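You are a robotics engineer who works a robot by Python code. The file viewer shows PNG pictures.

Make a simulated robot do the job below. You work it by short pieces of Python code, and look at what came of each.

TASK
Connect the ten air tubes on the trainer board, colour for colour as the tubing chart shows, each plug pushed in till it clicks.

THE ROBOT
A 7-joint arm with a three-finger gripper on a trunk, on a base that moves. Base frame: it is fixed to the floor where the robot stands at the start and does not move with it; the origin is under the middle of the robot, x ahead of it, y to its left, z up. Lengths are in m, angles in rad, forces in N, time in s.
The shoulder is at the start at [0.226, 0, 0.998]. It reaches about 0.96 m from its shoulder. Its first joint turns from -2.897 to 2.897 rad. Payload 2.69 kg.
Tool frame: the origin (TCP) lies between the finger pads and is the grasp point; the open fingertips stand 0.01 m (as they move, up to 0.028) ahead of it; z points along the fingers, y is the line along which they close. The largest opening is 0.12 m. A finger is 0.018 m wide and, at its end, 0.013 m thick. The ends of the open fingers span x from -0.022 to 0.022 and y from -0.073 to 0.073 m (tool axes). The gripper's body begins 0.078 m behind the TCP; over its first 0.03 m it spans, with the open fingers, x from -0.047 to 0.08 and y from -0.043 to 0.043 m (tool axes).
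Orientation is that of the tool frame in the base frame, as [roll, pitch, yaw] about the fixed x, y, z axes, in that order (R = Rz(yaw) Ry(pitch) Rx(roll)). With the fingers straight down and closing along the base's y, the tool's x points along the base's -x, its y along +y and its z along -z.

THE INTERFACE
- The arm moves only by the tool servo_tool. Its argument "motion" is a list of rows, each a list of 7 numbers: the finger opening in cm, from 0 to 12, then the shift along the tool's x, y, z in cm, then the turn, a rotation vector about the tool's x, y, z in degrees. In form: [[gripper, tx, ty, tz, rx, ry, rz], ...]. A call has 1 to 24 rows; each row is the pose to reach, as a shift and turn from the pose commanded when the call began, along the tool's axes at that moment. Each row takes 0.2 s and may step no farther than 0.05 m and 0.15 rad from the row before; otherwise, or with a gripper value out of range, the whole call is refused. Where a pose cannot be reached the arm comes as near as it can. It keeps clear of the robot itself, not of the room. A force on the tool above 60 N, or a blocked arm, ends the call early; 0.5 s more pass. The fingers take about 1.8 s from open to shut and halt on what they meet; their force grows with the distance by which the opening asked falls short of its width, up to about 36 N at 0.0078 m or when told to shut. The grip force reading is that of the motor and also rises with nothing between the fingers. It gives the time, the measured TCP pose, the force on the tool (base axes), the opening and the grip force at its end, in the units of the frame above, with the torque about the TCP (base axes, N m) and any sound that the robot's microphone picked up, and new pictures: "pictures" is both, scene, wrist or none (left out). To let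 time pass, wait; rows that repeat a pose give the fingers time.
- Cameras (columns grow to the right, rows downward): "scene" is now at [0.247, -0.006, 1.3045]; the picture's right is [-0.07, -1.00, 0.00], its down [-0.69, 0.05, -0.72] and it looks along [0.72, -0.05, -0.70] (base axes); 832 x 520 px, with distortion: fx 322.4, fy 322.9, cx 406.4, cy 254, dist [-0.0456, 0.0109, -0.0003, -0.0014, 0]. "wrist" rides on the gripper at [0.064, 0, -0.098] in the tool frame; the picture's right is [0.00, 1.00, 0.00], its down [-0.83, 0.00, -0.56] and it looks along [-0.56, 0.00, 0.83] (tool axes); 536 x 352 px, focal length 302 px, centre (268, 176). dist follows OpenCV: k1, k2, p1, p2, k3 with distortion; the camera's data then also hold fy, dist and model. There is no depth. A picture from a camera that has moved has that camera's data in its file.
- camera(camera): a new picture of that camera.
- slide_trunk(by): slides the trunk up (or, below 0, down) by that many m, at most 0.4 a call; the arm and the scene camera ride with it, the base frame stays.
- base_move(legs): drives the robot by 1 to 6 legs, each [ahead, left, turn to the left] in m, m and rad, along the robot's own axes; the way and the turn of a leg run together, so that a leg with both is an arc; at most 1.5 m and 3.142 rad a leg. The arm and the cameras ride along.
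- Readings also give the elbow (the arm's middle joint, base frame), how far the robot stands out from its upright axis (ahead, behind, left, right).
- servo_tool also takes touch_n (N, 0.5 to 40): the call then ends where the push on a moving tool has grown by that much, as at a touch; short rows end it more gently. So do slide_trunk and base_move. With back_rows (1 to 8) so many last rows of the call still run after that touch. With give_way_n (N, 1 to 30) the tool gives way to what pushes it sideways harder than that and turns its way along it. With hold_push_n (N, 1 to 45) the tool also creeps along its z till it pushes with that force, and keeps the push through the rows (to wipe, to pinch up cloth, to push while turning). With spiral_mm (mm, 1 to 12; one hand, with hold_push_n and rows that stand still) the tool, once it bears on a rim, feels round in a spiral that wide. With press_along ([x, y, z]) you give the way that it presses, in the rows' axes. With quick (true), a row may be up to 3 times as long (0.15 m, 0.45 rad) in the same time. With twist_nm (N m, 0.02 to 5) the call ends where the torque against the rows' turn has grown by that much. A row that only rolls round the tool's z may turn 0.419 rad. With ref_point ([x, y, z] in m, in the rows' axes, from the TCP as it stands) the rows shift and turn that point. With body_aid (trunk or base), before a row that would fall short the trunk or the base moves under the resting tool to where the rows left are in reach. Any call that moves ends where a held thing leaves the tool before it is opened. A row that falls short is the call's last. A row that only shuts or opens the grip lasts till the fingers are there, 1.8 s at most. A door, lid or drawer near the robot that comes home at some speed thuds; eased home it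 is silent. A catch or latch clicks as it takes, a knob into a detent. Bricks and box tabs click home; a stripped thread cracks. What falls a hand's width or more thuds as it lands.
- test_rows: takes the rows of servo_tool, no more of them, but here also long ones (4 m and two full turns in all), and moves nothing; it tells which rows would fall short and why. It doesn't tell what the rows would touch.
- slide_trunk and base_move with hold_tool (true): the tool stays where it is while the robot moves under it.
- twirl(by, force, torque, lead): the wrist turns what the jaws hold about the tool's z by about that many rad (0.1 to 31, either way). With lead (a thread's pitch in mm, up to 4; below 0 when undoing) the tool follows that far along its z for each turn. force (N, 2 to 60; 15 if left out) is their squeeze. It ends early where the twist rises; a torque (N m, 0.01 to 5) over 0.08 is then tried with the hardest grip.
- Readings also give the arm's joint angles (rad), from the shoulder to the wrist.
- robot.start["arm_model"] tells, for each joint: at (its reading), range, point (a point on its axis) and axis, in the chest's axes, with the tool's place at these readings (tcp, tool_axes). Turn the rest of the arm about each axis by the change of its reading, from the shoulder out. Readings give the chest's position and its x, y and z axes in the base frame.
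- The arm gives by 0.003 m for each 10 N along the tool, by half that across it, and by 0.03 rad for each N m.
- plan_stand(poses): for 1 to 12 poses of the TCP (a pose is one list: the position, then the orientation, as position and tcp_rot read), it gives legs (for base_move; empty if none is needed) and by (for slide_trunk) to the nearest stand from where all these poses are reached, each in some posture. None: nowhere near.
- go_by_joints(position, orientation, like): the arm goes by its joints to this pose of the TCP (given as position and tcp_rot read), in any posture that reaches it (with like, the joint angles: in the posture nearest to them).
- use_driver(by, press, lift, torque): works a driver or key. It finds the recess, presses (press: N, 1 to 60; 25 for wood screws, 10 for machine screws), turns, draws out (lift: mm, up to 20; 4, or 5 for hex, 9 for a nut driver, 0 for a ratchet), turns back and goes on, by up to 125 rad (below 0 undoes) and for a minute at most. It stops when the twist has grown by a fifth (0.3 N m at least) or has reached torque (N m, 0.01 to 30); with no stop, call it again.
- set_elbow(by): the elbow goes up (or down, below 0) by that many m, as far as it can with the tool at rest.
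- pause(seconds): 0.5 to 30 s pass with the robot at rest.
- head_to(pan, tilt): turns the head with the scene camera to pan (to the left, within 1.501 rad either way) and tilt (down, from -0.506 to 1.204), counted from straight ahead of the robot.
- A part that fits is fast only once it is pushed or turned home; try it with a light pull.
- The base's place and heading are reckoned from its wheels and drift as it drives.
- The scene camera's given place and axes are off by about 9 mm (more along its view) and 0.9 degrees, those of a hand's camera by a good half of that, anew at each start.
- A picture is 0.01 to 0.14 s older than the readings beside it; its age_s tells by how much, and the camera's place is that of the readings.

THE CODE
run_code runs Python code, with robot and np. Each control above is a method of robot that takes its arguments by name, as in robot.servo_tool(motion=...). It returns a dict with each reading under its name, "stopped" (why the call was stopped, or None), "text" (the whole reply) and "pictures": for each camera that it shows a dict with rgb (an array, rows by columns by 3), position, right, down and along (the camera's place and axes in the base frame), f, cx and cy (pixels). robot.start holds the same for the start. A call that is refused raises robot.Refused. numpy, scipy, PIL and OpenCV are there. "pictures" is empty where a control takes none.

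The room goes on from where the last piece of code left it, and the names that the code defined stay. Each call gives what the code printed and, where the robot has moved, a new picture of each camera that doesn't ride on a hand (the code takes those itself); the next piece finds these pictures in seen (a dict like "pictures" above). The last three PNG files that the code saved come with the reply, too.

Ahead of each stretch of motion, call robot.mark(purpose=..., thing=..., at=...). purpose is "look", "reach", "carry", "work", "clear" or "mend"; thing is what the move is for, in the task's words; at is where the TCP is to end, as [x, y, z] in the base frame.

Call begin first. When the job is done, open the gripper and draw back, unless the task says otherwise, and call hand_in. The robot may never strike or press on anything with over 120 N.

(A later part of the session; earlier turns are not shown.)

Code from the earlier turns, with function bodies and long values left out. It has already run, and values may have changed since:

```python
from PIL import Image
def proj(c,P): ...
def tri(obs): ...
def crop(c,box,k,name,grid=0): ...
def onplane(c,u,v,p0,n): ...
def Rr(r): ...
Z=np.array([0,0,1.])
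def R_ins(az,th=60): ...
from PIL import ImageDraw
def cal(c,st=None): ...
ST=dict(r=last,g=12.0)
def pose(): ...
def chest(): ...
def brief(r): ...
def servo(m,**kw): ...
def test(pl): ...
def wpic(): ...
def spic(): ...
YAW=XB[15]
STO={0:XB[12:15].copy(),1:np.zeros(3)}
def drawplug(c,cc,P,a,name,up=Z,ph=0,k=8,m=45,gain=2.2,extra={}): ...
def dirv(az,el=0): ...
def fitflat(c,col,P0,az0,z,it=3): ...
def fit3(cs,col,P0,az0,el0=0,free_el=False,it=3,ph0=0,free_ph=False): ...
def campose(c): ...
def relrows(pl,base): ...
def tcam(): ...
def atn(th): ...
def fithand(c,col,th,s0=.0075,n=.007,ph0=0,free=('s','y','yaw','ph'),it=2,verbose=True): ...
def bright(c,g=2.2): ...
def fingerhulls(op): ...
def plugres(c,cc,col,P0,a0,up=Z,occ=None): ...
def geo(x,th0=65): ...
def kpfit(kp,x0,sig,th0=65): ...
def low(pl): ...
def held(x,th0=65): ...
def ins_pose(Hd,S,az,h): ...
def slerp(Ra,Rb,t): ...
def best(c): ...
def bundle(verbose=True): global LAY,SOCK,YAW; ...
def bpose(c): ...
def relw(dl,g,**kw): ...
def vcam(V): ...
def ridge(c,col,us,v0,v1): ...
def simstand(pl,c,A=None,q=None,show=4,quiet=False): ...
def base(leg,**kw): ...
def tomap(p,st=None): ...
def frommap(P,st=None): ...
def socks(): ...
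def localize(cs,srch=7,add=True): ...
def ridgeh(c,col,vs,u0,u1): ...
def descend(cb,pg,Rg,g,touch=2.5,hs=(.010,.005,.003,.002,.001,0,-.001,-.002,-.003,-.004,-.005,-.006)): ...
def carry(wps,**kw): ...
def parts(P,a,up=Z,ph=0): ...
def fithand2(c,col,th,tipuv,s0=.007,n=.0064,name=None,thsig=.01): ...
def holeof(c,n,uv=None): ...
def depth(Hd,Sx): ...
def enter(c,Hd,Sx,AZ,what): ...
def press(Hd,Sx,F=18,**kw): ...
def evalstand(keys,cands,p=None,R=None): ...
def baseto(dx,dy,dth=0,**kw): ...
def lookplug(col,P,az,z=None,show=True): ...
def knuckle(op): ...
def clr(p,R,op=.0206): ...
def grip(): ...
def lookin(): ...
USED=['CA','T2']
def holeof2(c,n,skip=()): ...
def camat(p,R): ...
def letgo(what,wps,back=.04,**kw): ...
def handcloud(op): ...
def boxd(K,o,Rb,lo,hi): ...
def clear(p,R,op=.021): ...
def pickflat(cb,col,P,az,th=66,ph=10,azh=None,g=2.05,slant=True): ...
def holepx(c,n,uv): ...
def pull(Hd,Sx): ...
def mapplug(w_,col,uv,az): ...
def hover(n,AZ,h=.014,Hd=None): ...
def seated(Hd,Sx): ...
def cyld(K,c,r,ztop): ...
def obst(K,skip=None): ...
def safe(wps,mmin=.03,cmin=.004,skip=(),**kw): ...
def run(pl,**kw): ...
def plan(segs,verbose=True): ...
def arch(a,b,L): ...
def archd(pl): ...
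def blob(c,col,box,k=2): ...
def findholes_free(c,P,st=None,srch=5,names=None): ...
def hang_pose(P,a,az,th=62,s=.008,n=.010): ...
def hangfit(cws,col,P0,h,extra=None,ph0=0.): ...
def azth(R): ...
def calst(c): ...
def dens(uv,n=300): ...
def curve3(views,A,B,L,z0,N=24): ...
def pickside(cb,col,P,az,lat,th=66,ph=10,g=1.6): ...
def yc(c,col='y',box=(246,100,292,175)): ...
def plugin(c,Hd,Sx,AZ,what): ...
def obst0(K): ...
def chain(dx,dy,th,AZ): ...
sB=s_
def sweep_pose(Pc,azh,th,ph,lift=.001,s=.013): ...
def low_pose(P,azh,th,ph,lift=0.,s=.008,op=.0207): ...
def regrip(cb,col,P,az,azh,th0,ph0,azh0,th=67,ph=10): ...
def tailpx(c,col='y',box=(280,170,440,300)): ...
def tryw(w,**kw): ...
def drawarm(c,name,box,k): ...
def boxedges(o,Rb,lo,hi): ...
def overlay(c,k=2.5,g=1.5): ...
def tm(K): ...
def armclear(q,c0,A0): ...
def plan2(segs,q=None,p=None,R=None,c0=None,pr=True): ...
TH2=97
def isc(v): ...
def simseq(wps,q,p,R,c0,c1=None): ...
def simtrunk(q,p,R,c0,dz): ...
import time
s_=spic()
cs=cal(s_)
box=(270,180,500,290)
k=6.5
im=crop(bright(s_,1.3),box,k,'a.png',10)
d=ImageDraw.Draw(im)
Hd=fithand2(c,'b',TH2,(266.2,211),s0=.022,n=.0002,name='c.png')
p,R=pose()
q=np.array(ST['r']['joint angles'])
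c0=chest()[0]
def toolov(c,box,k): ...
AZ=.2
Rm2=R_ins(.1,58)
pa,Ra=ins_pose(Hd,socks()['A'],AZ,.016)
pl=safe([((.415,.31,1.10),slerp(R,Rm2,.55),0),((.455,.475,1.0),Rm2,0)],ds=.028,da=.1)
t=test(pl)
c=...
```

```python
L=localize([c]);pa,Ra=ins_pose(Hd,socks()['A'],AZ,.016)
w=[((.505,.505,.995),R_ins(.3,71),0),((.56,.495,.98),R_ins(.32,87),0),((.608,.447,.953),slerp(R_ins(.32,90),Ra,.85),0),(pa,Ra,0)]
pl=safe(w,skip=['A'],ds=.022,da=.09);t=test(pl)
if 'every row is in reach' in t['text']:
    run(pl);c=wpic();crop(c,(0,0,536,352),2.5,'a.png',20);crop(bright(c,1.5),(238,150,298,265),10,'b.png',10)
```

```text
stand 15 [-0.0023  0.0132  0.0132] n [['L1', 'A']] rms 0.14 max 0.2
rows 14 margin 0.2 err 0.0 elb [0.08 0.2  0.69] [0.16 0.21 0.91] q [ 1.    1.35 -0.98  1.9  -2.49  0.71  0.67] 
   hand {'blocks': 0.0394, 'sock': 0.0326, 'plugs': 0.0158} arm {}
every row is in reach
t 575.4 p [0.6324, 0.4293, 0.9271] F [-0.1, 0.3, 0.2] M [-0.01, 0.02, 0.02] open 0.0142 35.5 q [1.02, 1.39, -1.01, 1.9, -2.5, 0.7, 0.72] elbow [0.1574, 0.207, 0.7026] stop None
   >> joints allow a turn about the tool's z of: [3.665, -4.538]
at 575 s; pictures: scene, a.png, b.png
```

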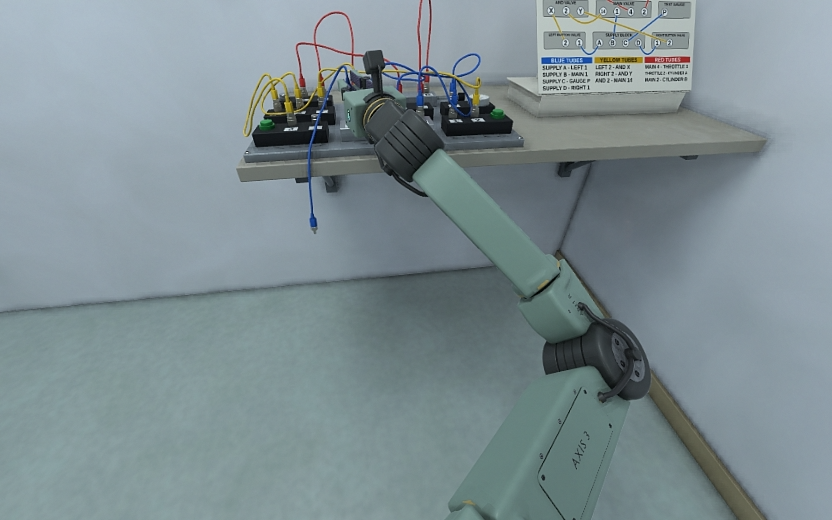

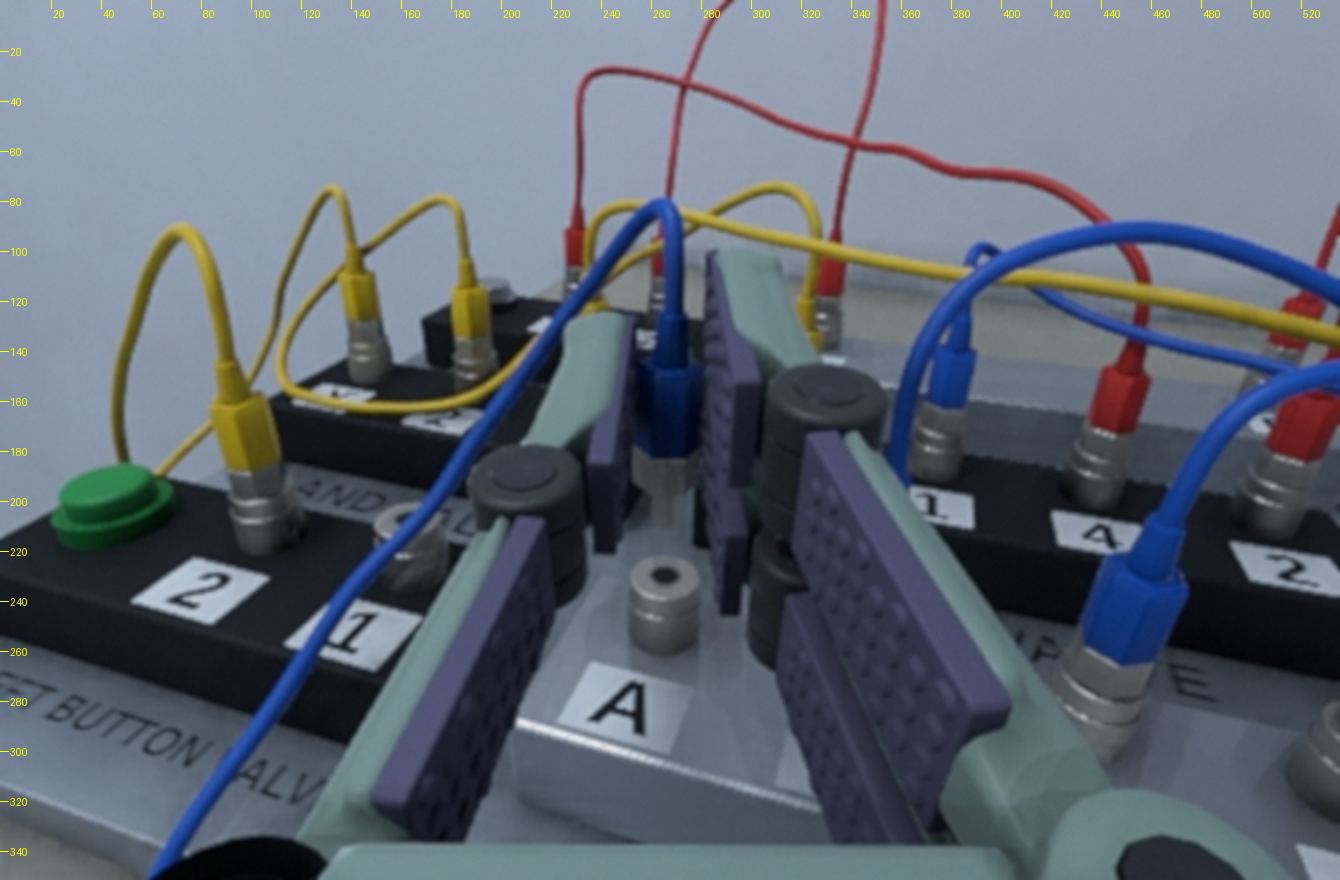

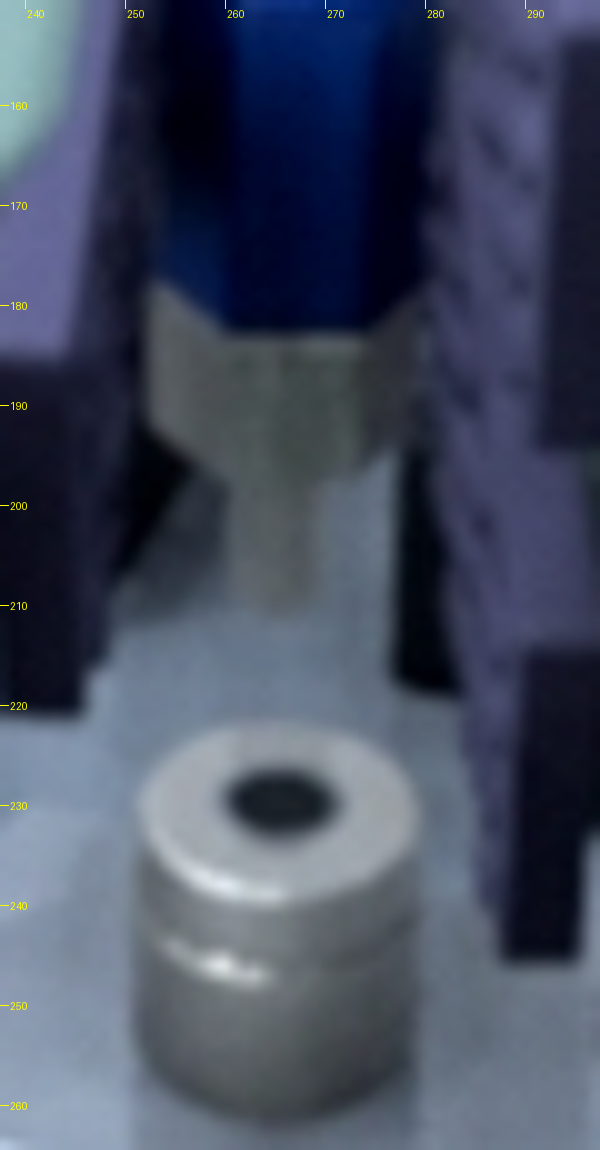

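```python
Hd=fithand2(c,'b',TH2,(264.9,211),s0=.022,n=.0002)
Sx=holepx(c,'A',(265.5,229.7))
d=enter(c,Hd,Sx,AZ,'blue plug in SUPPLY A')
c=wpic();crop(bright(c,1.6),(238,160,298,250),10,'b.png',10)
```

```text
{'s': 22.18, 'y': 0.16, 'yaw': -1.94, 'ph': -8.18, 'n': 0.2, 'th': 96.8} tipres [0. 0.]
map px [263.5 230.6] d [ 0.0011 -0.001   0.    ]
t 578.3 p [0.6341, 0.4299, 0.9072] F [-1.6, 1.7, 0.9] M [0.04, 0.03, 0.08] open 0.0142 35.7 q [1.03, 1.33, -1.03, 1.92, -2.54, 0.66, 0.69] elbow [0.1541, 0.2079, 0.6839] stop stopped in row 12: the force on the tool changed by as much as was asked; the commanded pose now lies on the row's line, as far along as the tool got
   >> joints allow a turn about the tool's z of: [3.665, -4.363]
   >> stopped in row 12: the force on the tool changed by as much as was asked; the commanded pose now lies on the row's line, as far along as the tool got
tip [ 0.      0.0003 -0.0043]
at 578 s; pictures: scene, b.png
```

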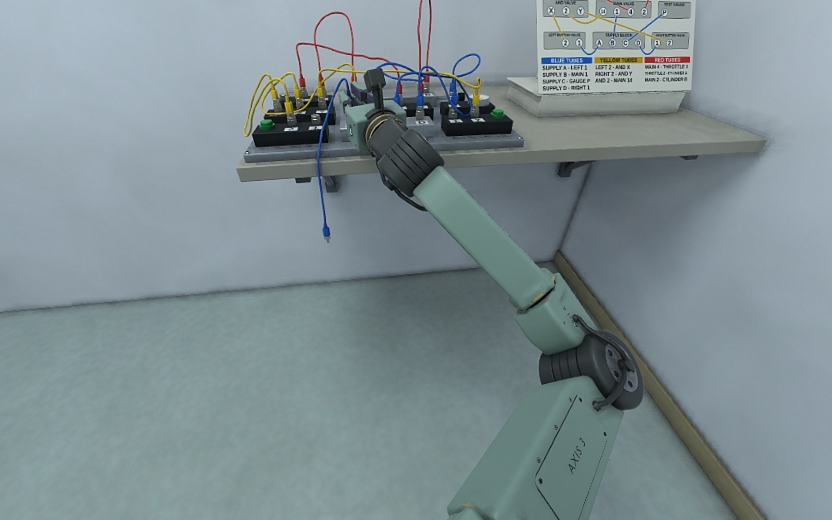

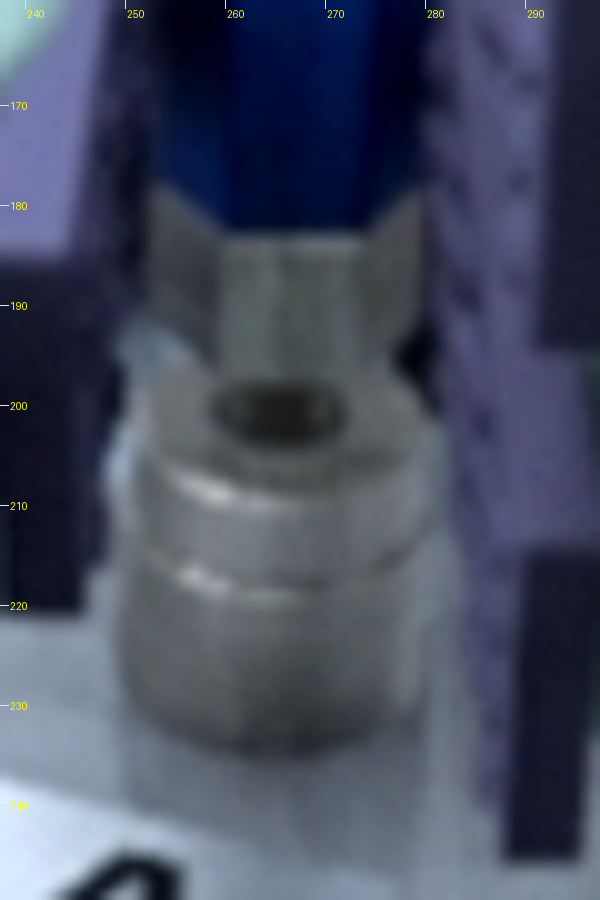

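```python
r=press(Hd,Sx,F=22)
if 'snap' in r['text'] or 'click' in r['text']:
    pull(Hd,Sx);print(seated(Hd,Sx))
c=wpic();crop(bright(c,1.6),(238,140,298,240),10,'b.png',10)
```

```text
t 579.5 p [0.6333, 0.4294, 0.9002] F [4.9, 1.0, 18.8] M [0.14, -0.43, -0.01] open 0.0142 35.4 q [1.03, 1.29, -1.03, 1.93, -2.59, 0.64, 0.68] elbow [0.1536, 0.2134, 0.6667] stop None
   >> mean force: [1.56, 0.46, 10.88]
   >> joints allow a turn about the tool's z of: [3.84, -4.363]
   >> heard: snap
tip [ 0.0002 -0.0002 -0.0106]
t 580.4 p [0.6336, 0.43, 0.9017] F [-3.8, 0.1, -5.2] M [0.02, 0.17, 0.04] open 0.0142 35.7 q [1.03, 1.32, -1.03, 1.92, -2.54, 0.67, 0.68] elbow [0.1541, 0.2101, 0.6781] stop None
   >> mean force: [-3.4, 0.75, -4.47]
   >> joints allow a turn about the tool's z of: [3.84, -4.363]
tip [-0.0008  0.0004 -0.0101]
seat -0.0101 pull -4.47
True
at 581 s; pictures: scene, c.png, b.png
```

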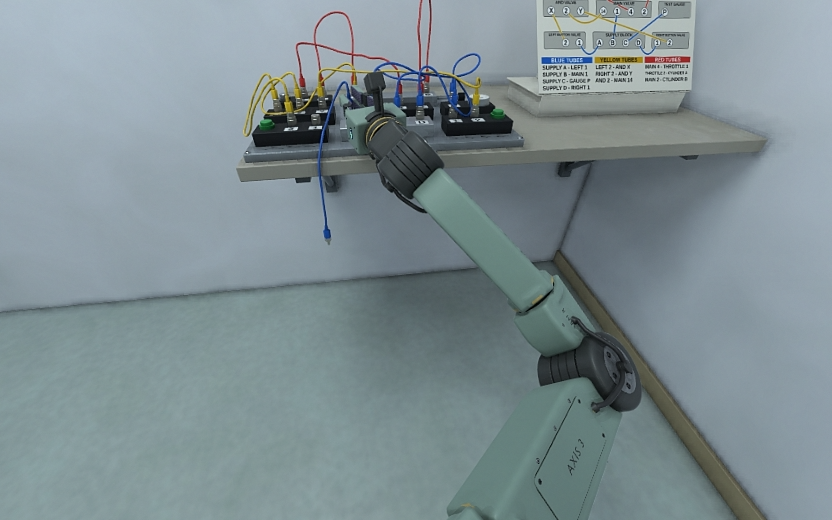

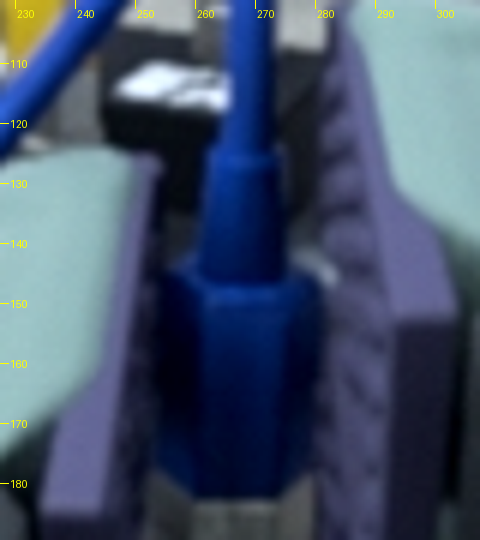

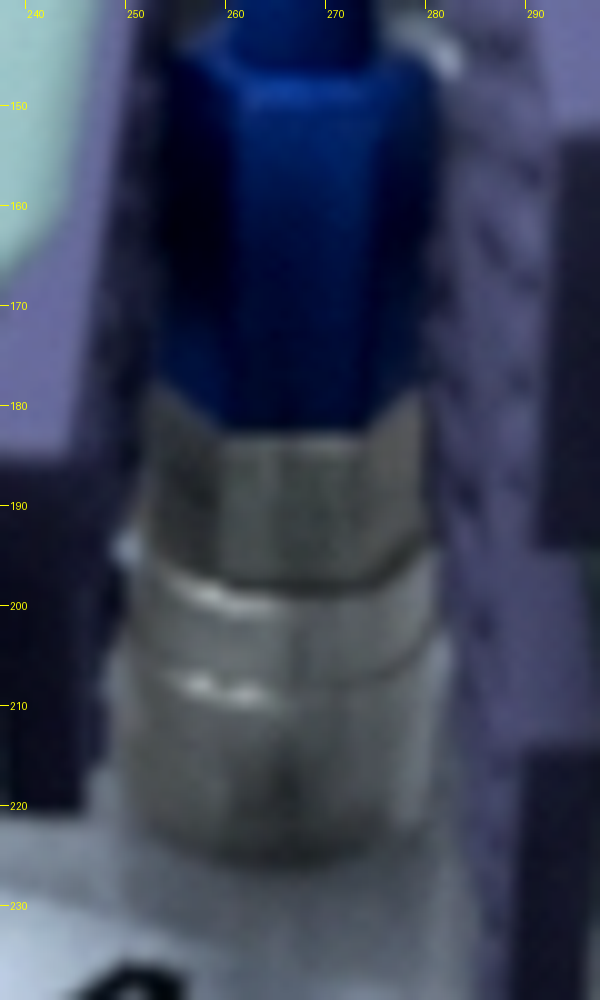

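```python
USED.append('A')
ims=[]
for i in range(3):
    s_=spic();ims.append(np.array(crop(bright(s_,1.4),(305,200,350,255),10,'t.png',10)));time.sleep(.15)
Image.fromarray(np.hstack(ims)).save('a.png')
cs=s_;dY=dirv(YAW-STO[ST['stand']][2]);E0=frommap([.489,-.448,.819])
Pg=onplane(cal(cs),326.7,229.5,E0-dY*.010,dY);print(Pg)
p,R=pose();ST['skip']=['A']
for AZh in(-.1,.1,.25):
  for th in(62,66):
    pg,Rg=hang_pose(Pg,-Z,AZh,th,n=.012);h=dirv(AZh);hh=R[:,2]*[1,1,0];hh/=np.linalg.norm(hh)
    w=[(p-hh*.04+Z*.008,R,2.3),((.52,.425,.905),slerp(R,Rg,.3),2.3),((.475,.45,.82),slerp(R,Rg,.75),2.4),(pg-h*.04+Z*.035,Rg,2.4),(pg,Rg,2.3)]
    print(AZh,th,end=' ');tryw(w,g0=2.3)
```

```text
[0.575  0.5165 0.6729]
-0.1 62 E 0.0 margins [1.62 0.63 1.12 0.13 0.29 0.49 1.67]
-0.1 66 E 0.0 margins [1.62 0.68 1.09 0.1  0.17 0.49 1.66]
0.1 62 E 0.0 margins [1.56 0.73 1.19 0.15 0.35 0.72 1.96]
0.1 66 E 0.0 margins [1.56 0.77 1.17 0.12 0.26 0.73 1.98]
0.25 62 E 0.0 margins [1.51 0.73 1.22 0.19 0.35 0.89 2.19]
0.25 66 E 0.0 margins [1.51 0.76 1.21 0.17 0.35 0.91 2.21]
at 581 s; pictures: t.png, a.png
```

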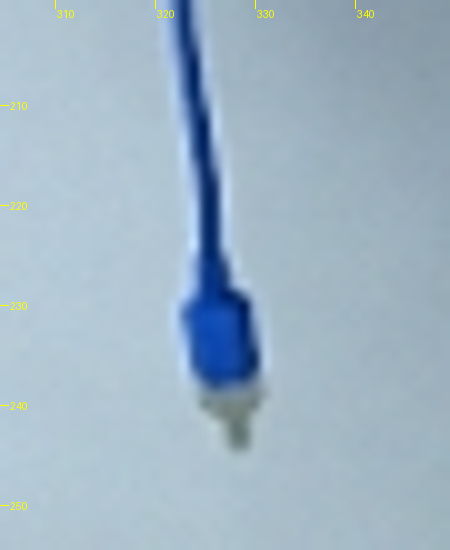

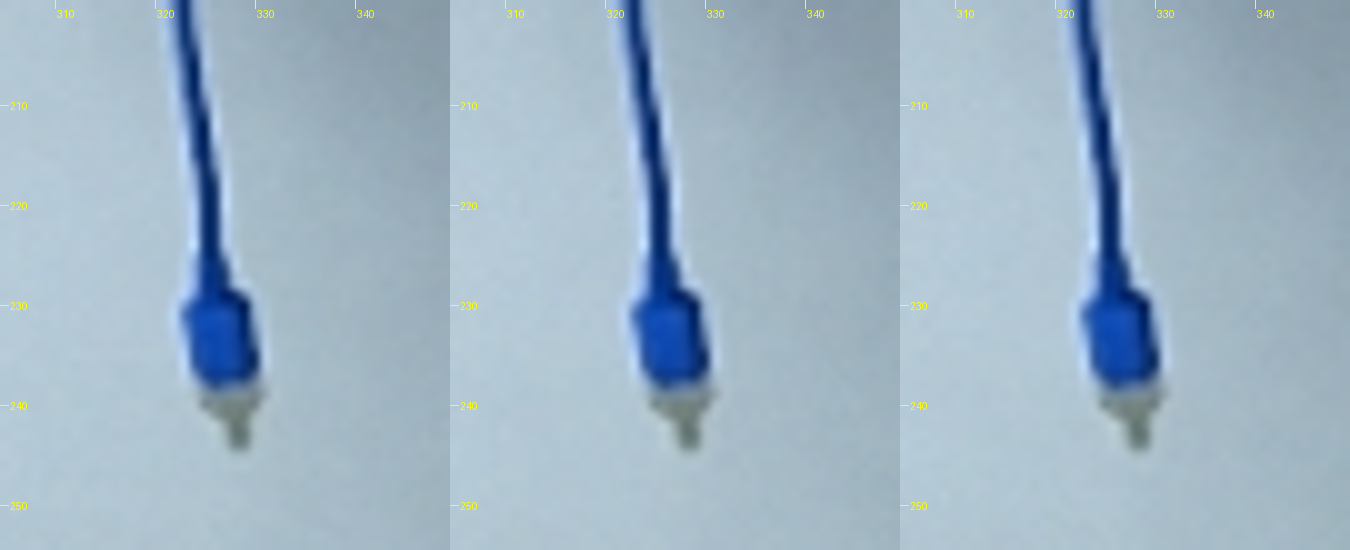

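```python
Pg=onplane(cal(cs),326.0,229.8,E0-dY*.012,dY);AZh=.1;th=64;h=dirv(AZh)
pg,Rg=hang_pose(Pg,-Z,AZh,th,n=.012)
w=[((.525,.42,.915),slerp(R,Rg,.3),2.3),((.485,.455,.83),slerp(R,Rg,.75),2.4),(pg-h*.04+Z*.035,Rg,2.4)]
pl0=safe([(p-hh*.04+Z*.022,R,2.3)]+w,g0=2.3,skip=['A']);t=test(pl0)
if 'every row is in reach' in t['text']:
    pl=letgo('blue plug in SUPPLY A',w,skip=['A'])
    robot.mark(purpose='reach',thing='last blue tube, other plug (for LEFT 1)',at=pg.tolist())
    run(pl);c=wpic();cw=c;crop(bright(c,1.2),(0,0,536,352),2.5,'a.png',20);s_=spic();crop(bright(s_,1.4),(280,170,380,290),8,'b.png',10)
    print(proj(cal(best(c)),Pg))
```

```text
rows 13 margin 0.15 err 0.0 elb [0.07 0.17 0.68] [0.15 0.21 0.72] q [ 1.13  1.41 -1.3   2.38 -2.44  1.27  1.05] 
   hand {'plate': 0.0351, 'blocks': 0.0256, 'sock': 0.0176, 'plugs': 0.0094} arm {}
every row is in reach
rows 13 margin 0.15 err 0.0 elb [0.07 0.17 0.68] [0.15 0.21 0.72] q [ 1.13  1.41 -1.3   2.38 -2.44  1.27  1.05] 
   hand {'plate': 0.0351, 'blocks': 0.0256, 'sock': 0.0176, 'plugs': 0.0094} arm {}
t 581.4 p [0.6338, 0.4301, 0.9021] F [0.6, -0.4, 0.2] M [0.01, -0.02, 0.0] open 0.0231 0.0 q [1.03, 1.31, -1.03, 1.92, -2.55, 0.66, 0.68] elbow [0.1555, 0.2127, 0.6743] stop None
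   >> joints allow a turn about the tool's z of: [3.84, -4.363]
t 584.6 p [0.5114, 0.5115, 0.7078] F [0.1, -1.2, 0.2] M [0.01, 0.02, 0.0] open 0.0231 0.1 q [1.13, 1.42, -1.31, 2.37, -2.46, 1.27, 1.06] elbow [0.1286, 0.1928, 0.7056] stop None
   >> joints allow a turn about the tool's z of: [2.793, -1.92]
[[266.4256 114.8626]]
at 585 s; pictures: scene, a.png, b.png
```

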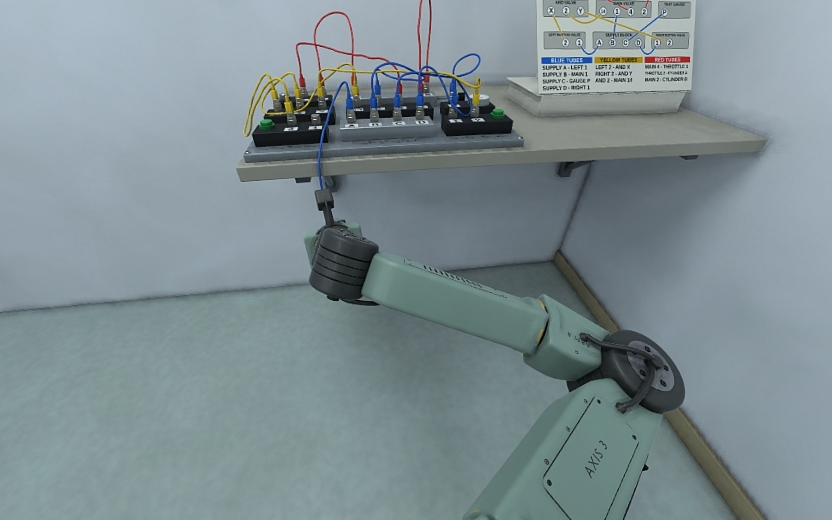

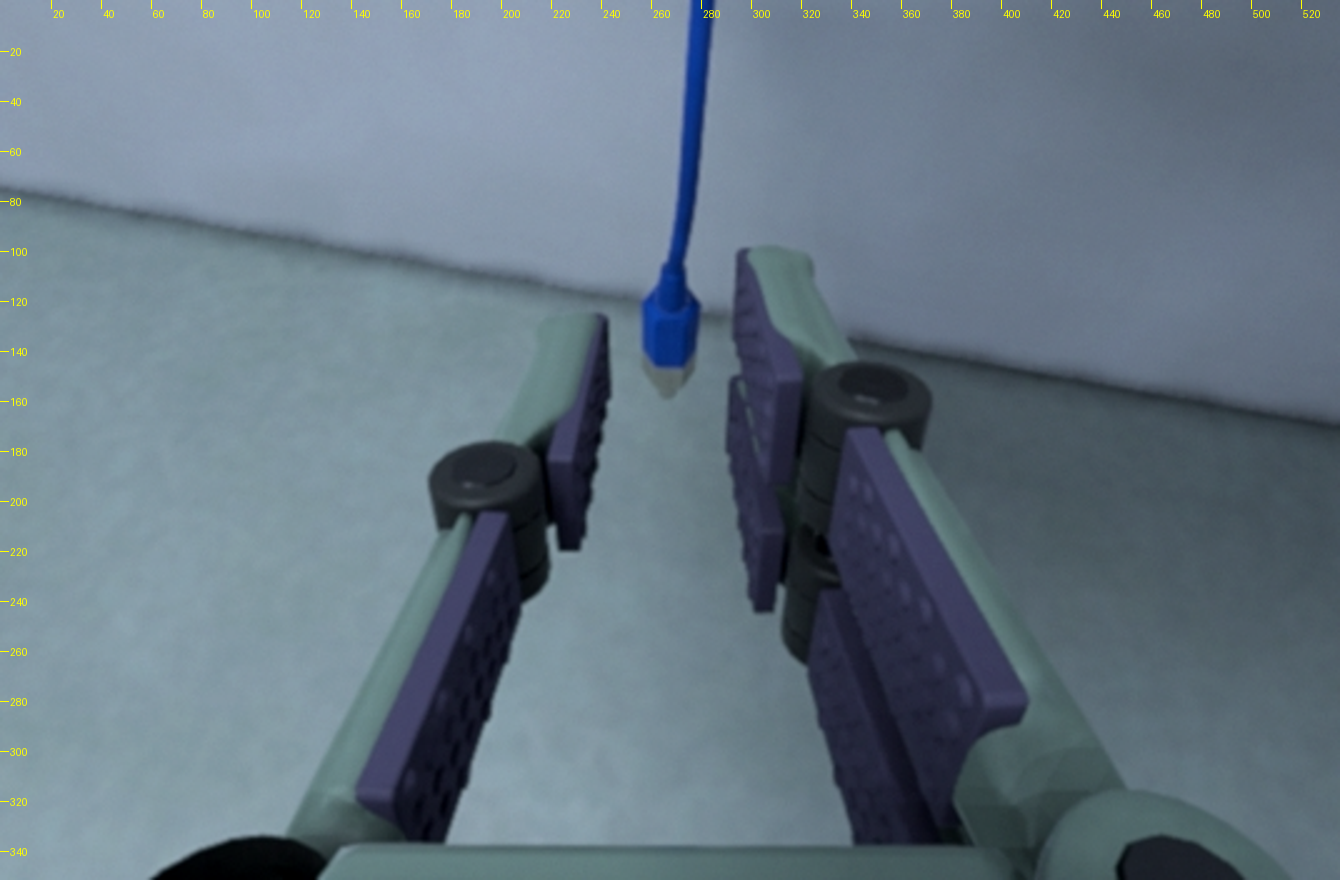

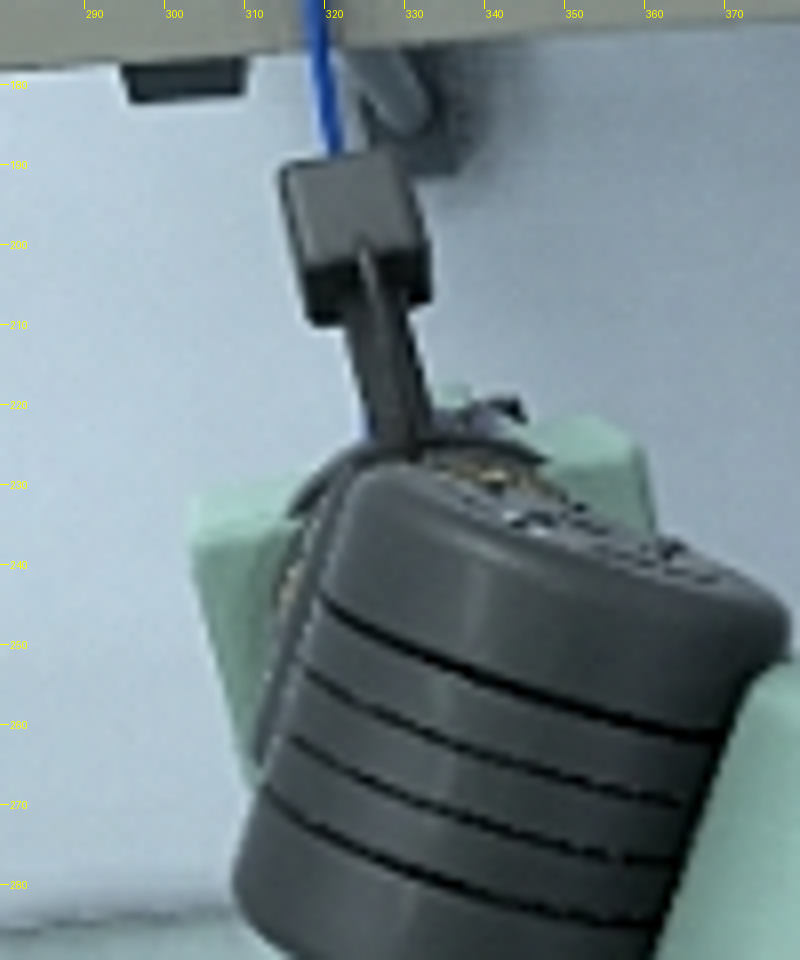

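```python
Pt,res=tri([(cal(cs),326.0,229.8),(cal(best(cw)),268.2,120.5)]);print(Pt,res)
P,a,ph=hangfit([cw],'b',Pt,h,ph0=0,extra=[(cal(cs),0,np.array([326.0,229.8]),1.)])
P2,a2,ph2=hangfit([cw],'b',Pt,h,ph0=0)
drawplug(cw,cal(cw),P,a,'b.png',up=-h,ph=ph,m=32,k=12,gain=1.5)
c2=wpic();crop(bright(c2,1.4),(238,90,298,170),10,'c.png',10)
```

```text
[0.5629 0.5166 0.6807] [0.0008, 0.0008]
hang [ 0.5652  0.5166  0.6791 -0.0196  0.0228  0.0006] rms 0.041
hang [ 0.5651  0.5166  0.6792 -0.0188  0.023   0.0005] rms 0.038
at 585 s; pictures: b.png, c.png
```

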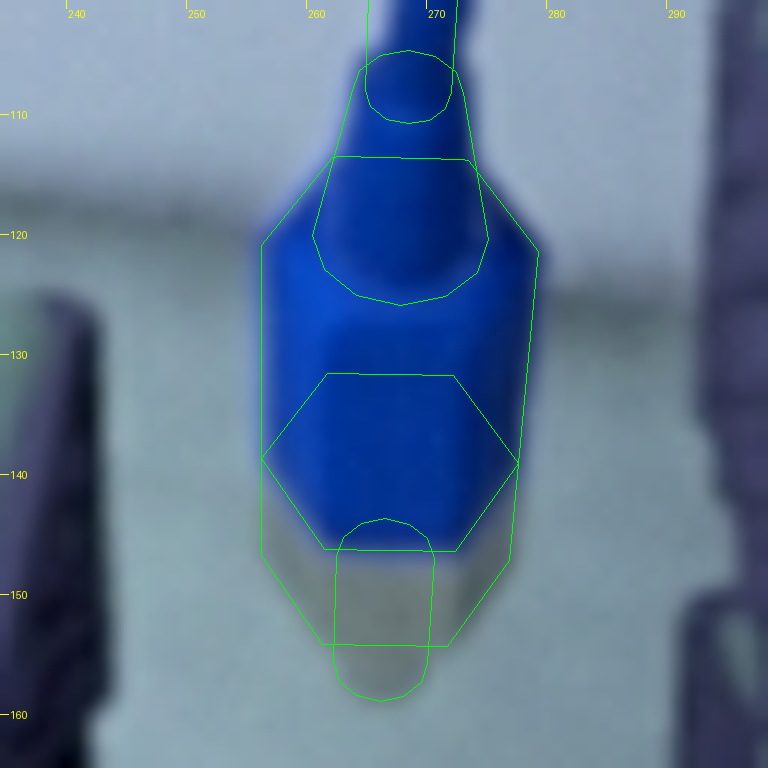

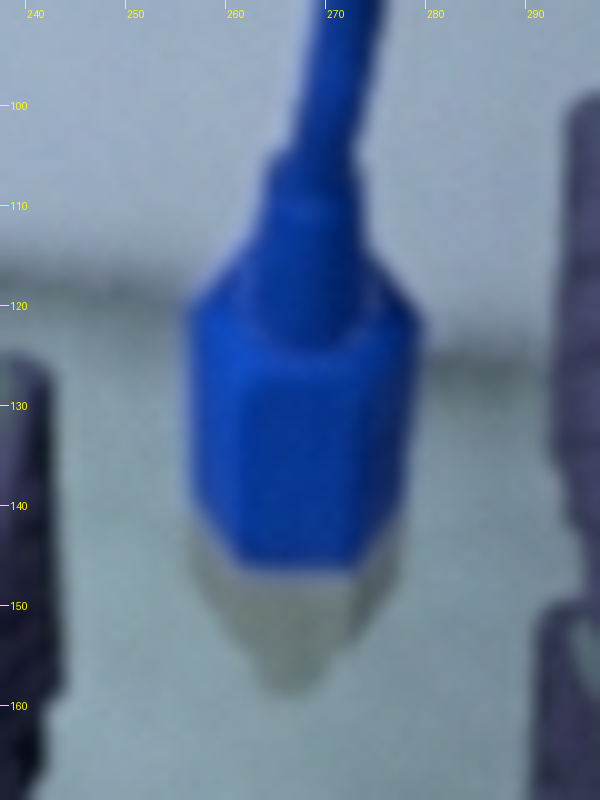

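```python
Ph=P*.8+Pt*.2
pg,Rg=hang_pose(Ph,a,AZh,th,n=.012)
pl=safe([(pg-h*.016+Z*.008,Rg,2.3),(pg,Rg,2.2)],ds=.018)
robot.mark(purpose='reach',thing='last blue tube, other plug (for LEFT 1)',at=pg.tolist())
run(pl);cw2=wpic()
P3,a3,ph3=hangfit([cw,cw2],'b',Ph,h,ph0=0);P4,a4,ph4=hangfit([cw2],'b',Ph,h,ph0=0)
for PP in (P3,P4):
    pg2,_=hang_pose(PP,a,AZh,th,n=.012);print('shift (tool)',((pg2-pose()[0])@Rg).round(4),(pg2-pose()[0]).round(4))
drawplug(cw2,cal(cw2),P3,a3,'b.png',up=-h,ph=ph3,m=45,k=9,gain=1.5)
sh=(hang_pose(P3,a,AZh,th,n=.012)[0]-pose()[0])
if np.linalg.norm(sh)<.0025:
    r=servo([[0,0,0,0,0,0,0]]);c=wpic();crop(bright(c,1.5),(238,100,298,190),10,'c.png',10)
```

```text
rows 5 margin 0.2 err 0.0 elb [0.13 0.19 0.7 ] [0.14 0.2  0.7 ] q [ 1.09  1.4  -1.37  2.28 -2.49  1.2   1.06] 
   hand {} arm {}
t 586.2 p [0.5423, 0.5134, 0.6814] F [-0.4, -0.1, -0.8] M [0.0, 0.0, 0.03] open 0.0223 0.1 q [1.08, 1.38, -1.36, 2.28, -2.48, 1.22, 1.04] elbow [0.1419, 0.2024, 0.6873] stop None
   >> joints allow a turn about the tool's z of: [2.793, -4.712]
hang [ 0.5658  0.5164  0.6777 -0.0606  0.0214 -0.0114] rms 0.098
hang [ 0.5679  0.5165  0.6749 -0.1286  0.0208 -0.0085] rms 0.066
shift (tool) [-0.002  -0.0005  0.0021] [ 0.0009  0.0007 -0.0028]
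shift (tool) [-0.0036 -0.0004  0.0052] [ 0.0029  0.0008 -0.0056]
at 586 s; pictures: scene, b.png
```

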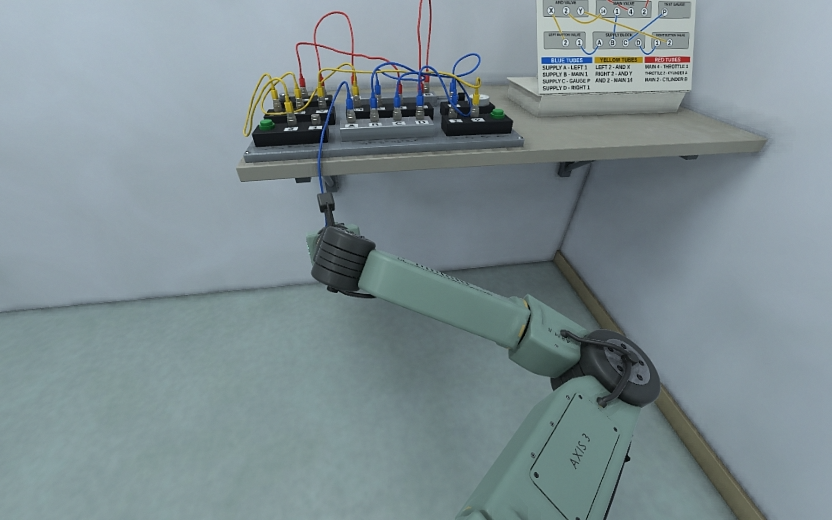

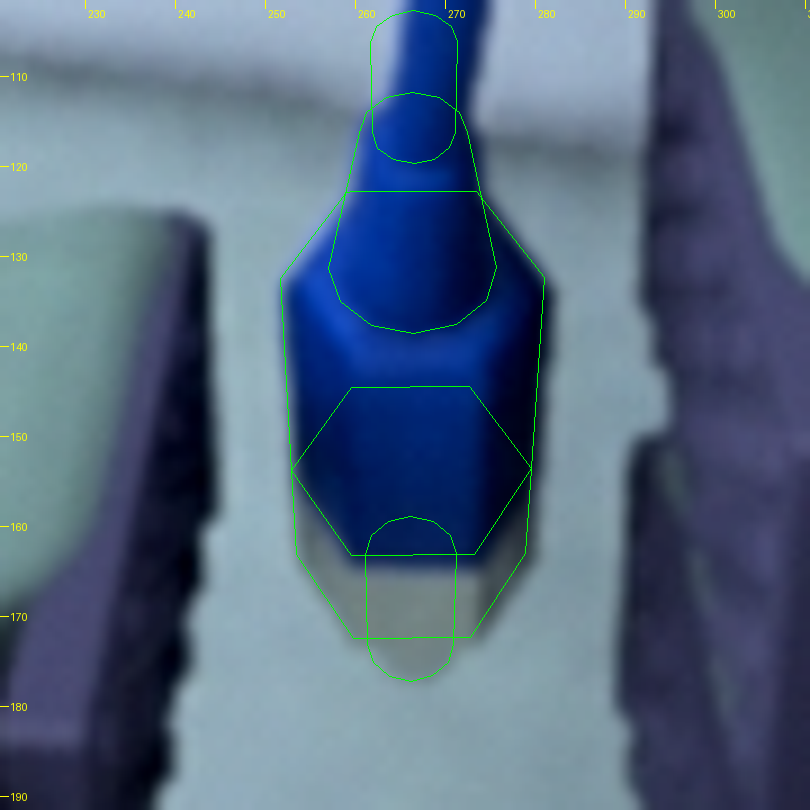

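```python
r=servo([[0,0,0,0,0,0,0]]);c=wpic();crop(bright(c,1.5),(238,100,298,190),10,'c.png',10)
Hd=fithand2(c,'b',th,(266.3,177.3),n=.012,name='b.png')
```

```text
t 587.2 p [0.5423, 0.5134, 0.6814] F [-0.5, -0.5, 0.8] M [0.0, -0.03, -0.02] open 0.014 35.8 q [1.08, 1.38, -1.36, 2.28, -2.48, 1.22, 1.04] elbow [0.1419, 0.2024, 0.6873] stop None
   >> mean force: [-0.07, 0.06, 0.21]
   >> joints allow a turn about the tool's z of: [2.793, -4.712]
{'s': 9.71, 'y': -0.25, 'yaw': -0.22, 'ph': -5.84, 'n': 12.0, 'th': 64.52} tipres [ 0.1 -0.1]
at 587 s; pictures: scene, c.png, b.png
```

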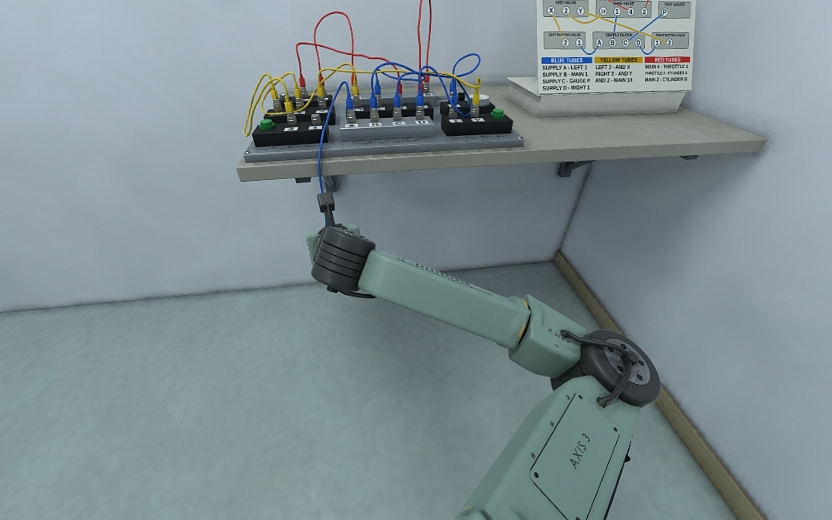

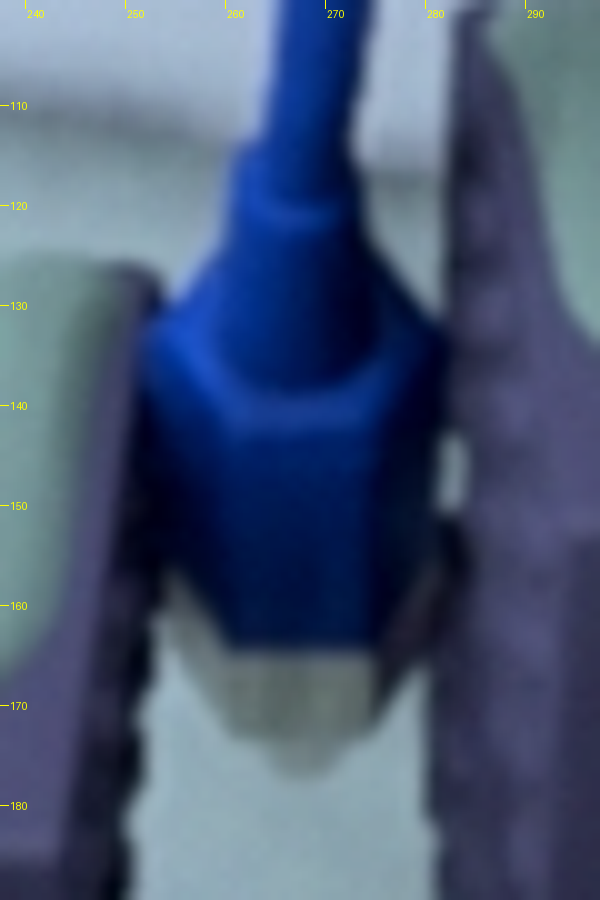

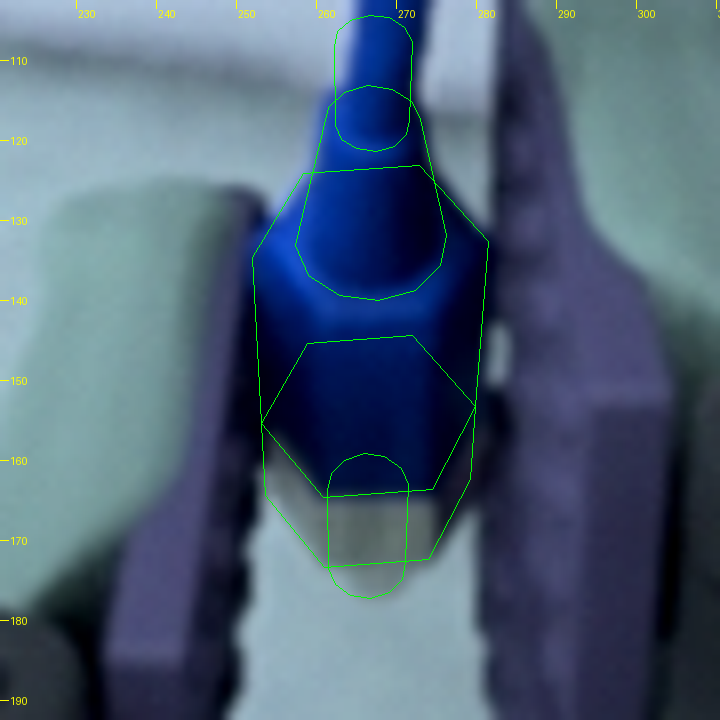

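```python
Hd=fithand2(c,'b',th,(267.7,177.3),n=.012)
AZ=-.05;p1,R1=hover('L1',AZ,h=.016,Hd=Hd);p1=p1-R1[:,1]*.0015;p0,R0=pose()
w=[(p0+[-.025,0,.07],R0,0),((.50,.51,.93),slerp(R0,R1,.5),0),((.575,.515,1.06),slerp(R0,R1,.9),0),(p1+Z*.06-dirv(AZ)*.004,R1,0),(p1,R1,0)]
tryw(w);ST['skip']=['L1'];print({k:v for k,v in clear(p1-Z*.027,R1,.023).items() if v<.03})
pl=safe(w,skip=['L1'],mmin=.02);t=test(pl)
if 'every row is in reach' in t['text']:
    robot.mark(purpose='carry',thing='last blue tube, other plug to LEFT 1',at=p1.tolist())
    run(pl);c=lookin()
```

```text
{'s': 9.73, 'y': -0.22, 'yaw': 0.93, 'ph': -4.02, 'n': 12.0, 'th': 64.49} tipres [ 0.  -0.1]
E 0.0 margins [1.77 0.13 1.24 0.25 0.42 0.52 1.94]
{'blocks': 0.0113, 'sock': 0.0153, 'plugs': 0.0136}
rows 18 margin 0.13 err 0.0 elb [0.14 0.19 0.7 ] [0.22 0.3  0.93] q [ 0.77  1.82 -1.04  1.66 -2.13  1.34  0.89] 
   hand {'blocks': 0.0383, 'sock': 0.0394, 'plugs': 0.0186, 'table': 0.0354} arm {}
every row is in reach
t 591.2 p [0.6423, 0.503, 0.933] F [0.0, 0.6, 0.4] M [0.01, -0.02, 0.01] open 0.014 35.9 q [0.74, 1.77, -0.99, 1.66, -2.18, 1.38, 0.85] elbow [0.2322, 0.2808, 0.838] stop None
   >> joints allow a turn about the tool's z of: [2.618, -4.014]
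at 591 s; pictures: scene, a.png, b.png
```

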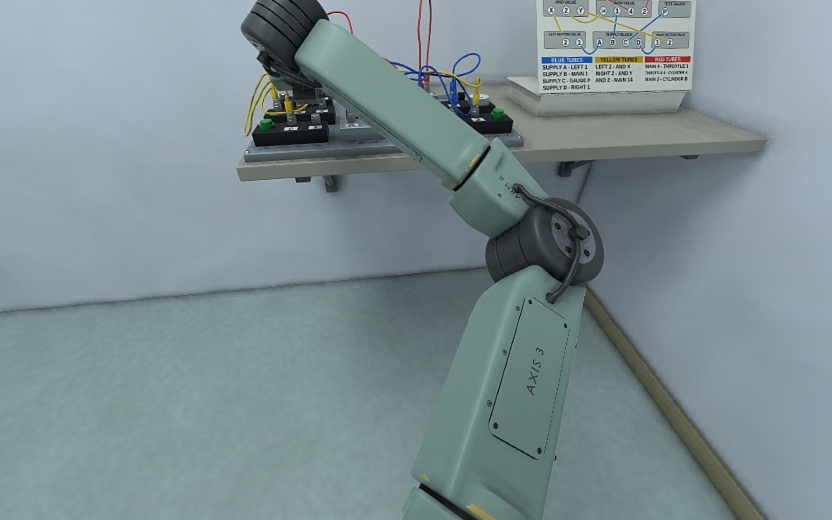

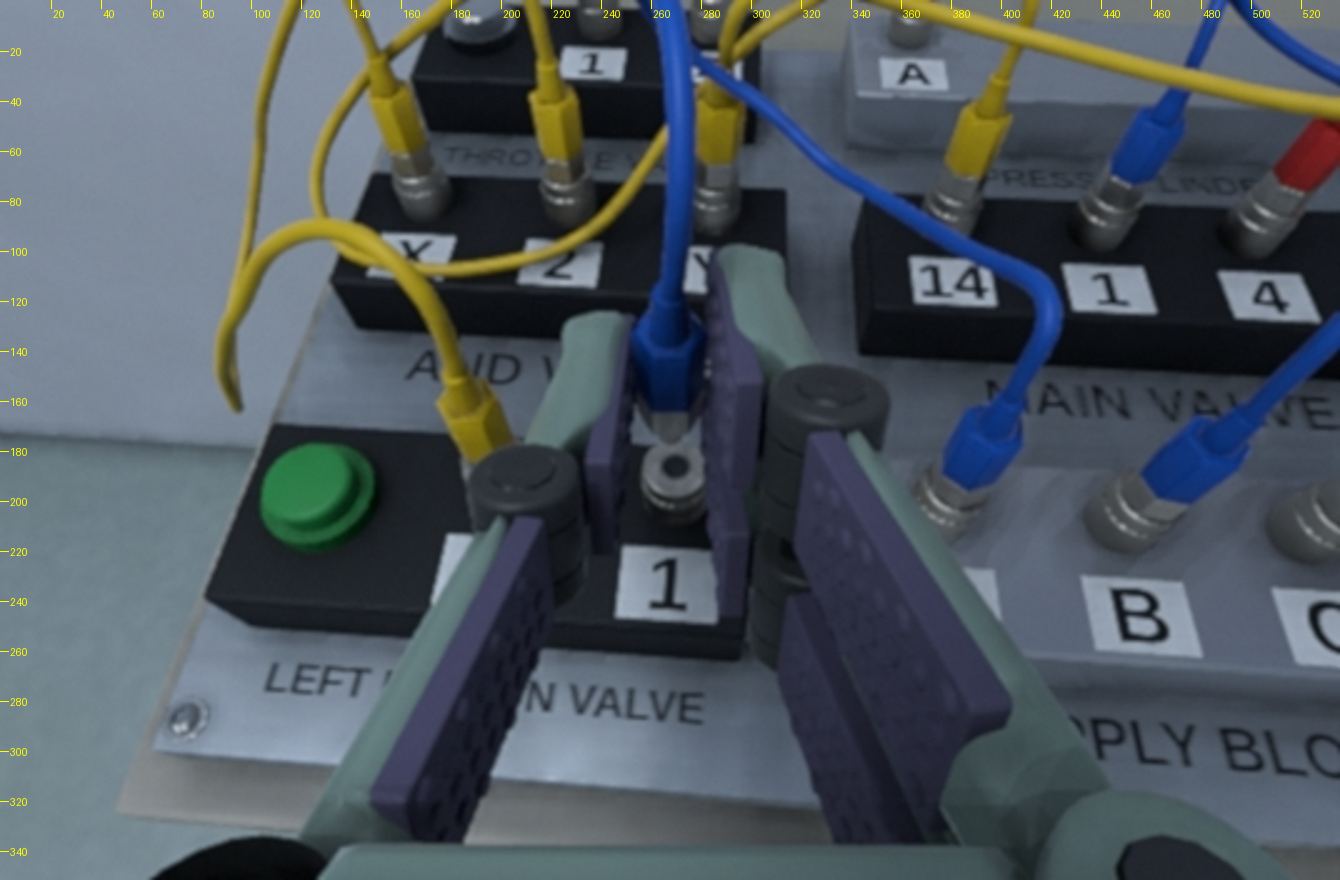

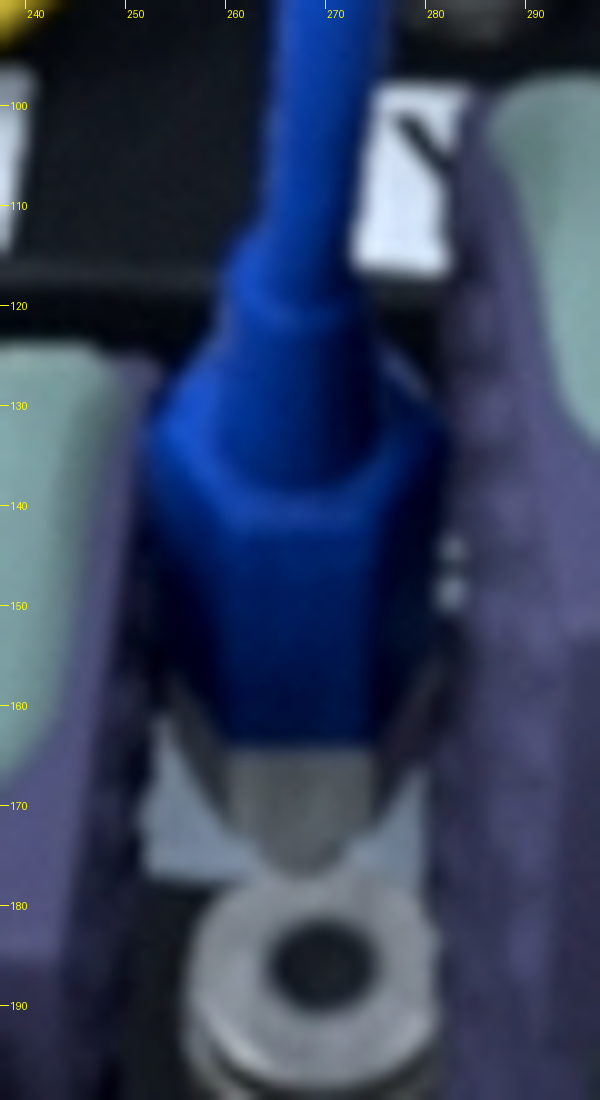

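```python
pq,Rq=campose(best(cw2));at,nt=atn(th)
for PP in(Pt,P,P3):
    v=(PP-pq)@Rq-np.array([.022,0,.028]);print('s,n',round(v@at,4),round(v@nt,4))
Hd=fithand2(c,'b',th,(267.7,177.3),n=.0128)
Sx=holeof(c,'L1')
d=enter(c,Hd,Sx,AZ,'blue plug in LEFT 1')
c=wpic();crop(bright(c,2.0),(238,130,298,210),11,'b.png',10)
```

```text
s,n 0.0078 0.0138
s,n 0.0093 0.0115
s,n 0.0107 0.0109
{'s': 7.68, 'y': -0.43, 'yaw': 1.24, 'ph': -8.47, 'n': 12.8, 'th': 65.14} tipres [ 0.  -0.1]
hole [269.6 186. ] map [268.8 188. ] d [ 0.0013 -0.0006  0.    ]
t 592.3 p [0.6439, 0.5028, 0.9205] F [0.5, 0.2, -0.1] M [0.01, 0.02, 0.0] open 0.014 35.9 q [0.75, 1.74, -1.0, 1.68, -2.2, 1.36, 0.87] elbow [0.2317, 0.2759, 0.8286] stop None
   >> joints allow a turn about the tool's z of: [2.618, -4.014]
t 594.7 p [0.6442, 0.5017, 0.9076] F [0.4, -0.3, -0.4] M [0.0, -0.02, 0.03] open 0.014 36.6 q [0.76, 1.72, -1.02, 1.71, -2.23, 1.35, 0.89] elbow [0.2295, 0.2707, 0.8213] stop stopped in row 10: the force on the tool changed by as much as was asked; the commanded pose now lies on the row's line, as far along as the tool got
   >> joints allow a turn about the tool's z of: [2.618, -4.014]
   >> stopped in row 10: the force on the tool changed by as much as was asked; the commanded pose now lies on the row's line, as far along as the tool got
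tip [ 0.0006 -0.0004 -0.0065]
at 595 s; pictures: scene, b.png
```

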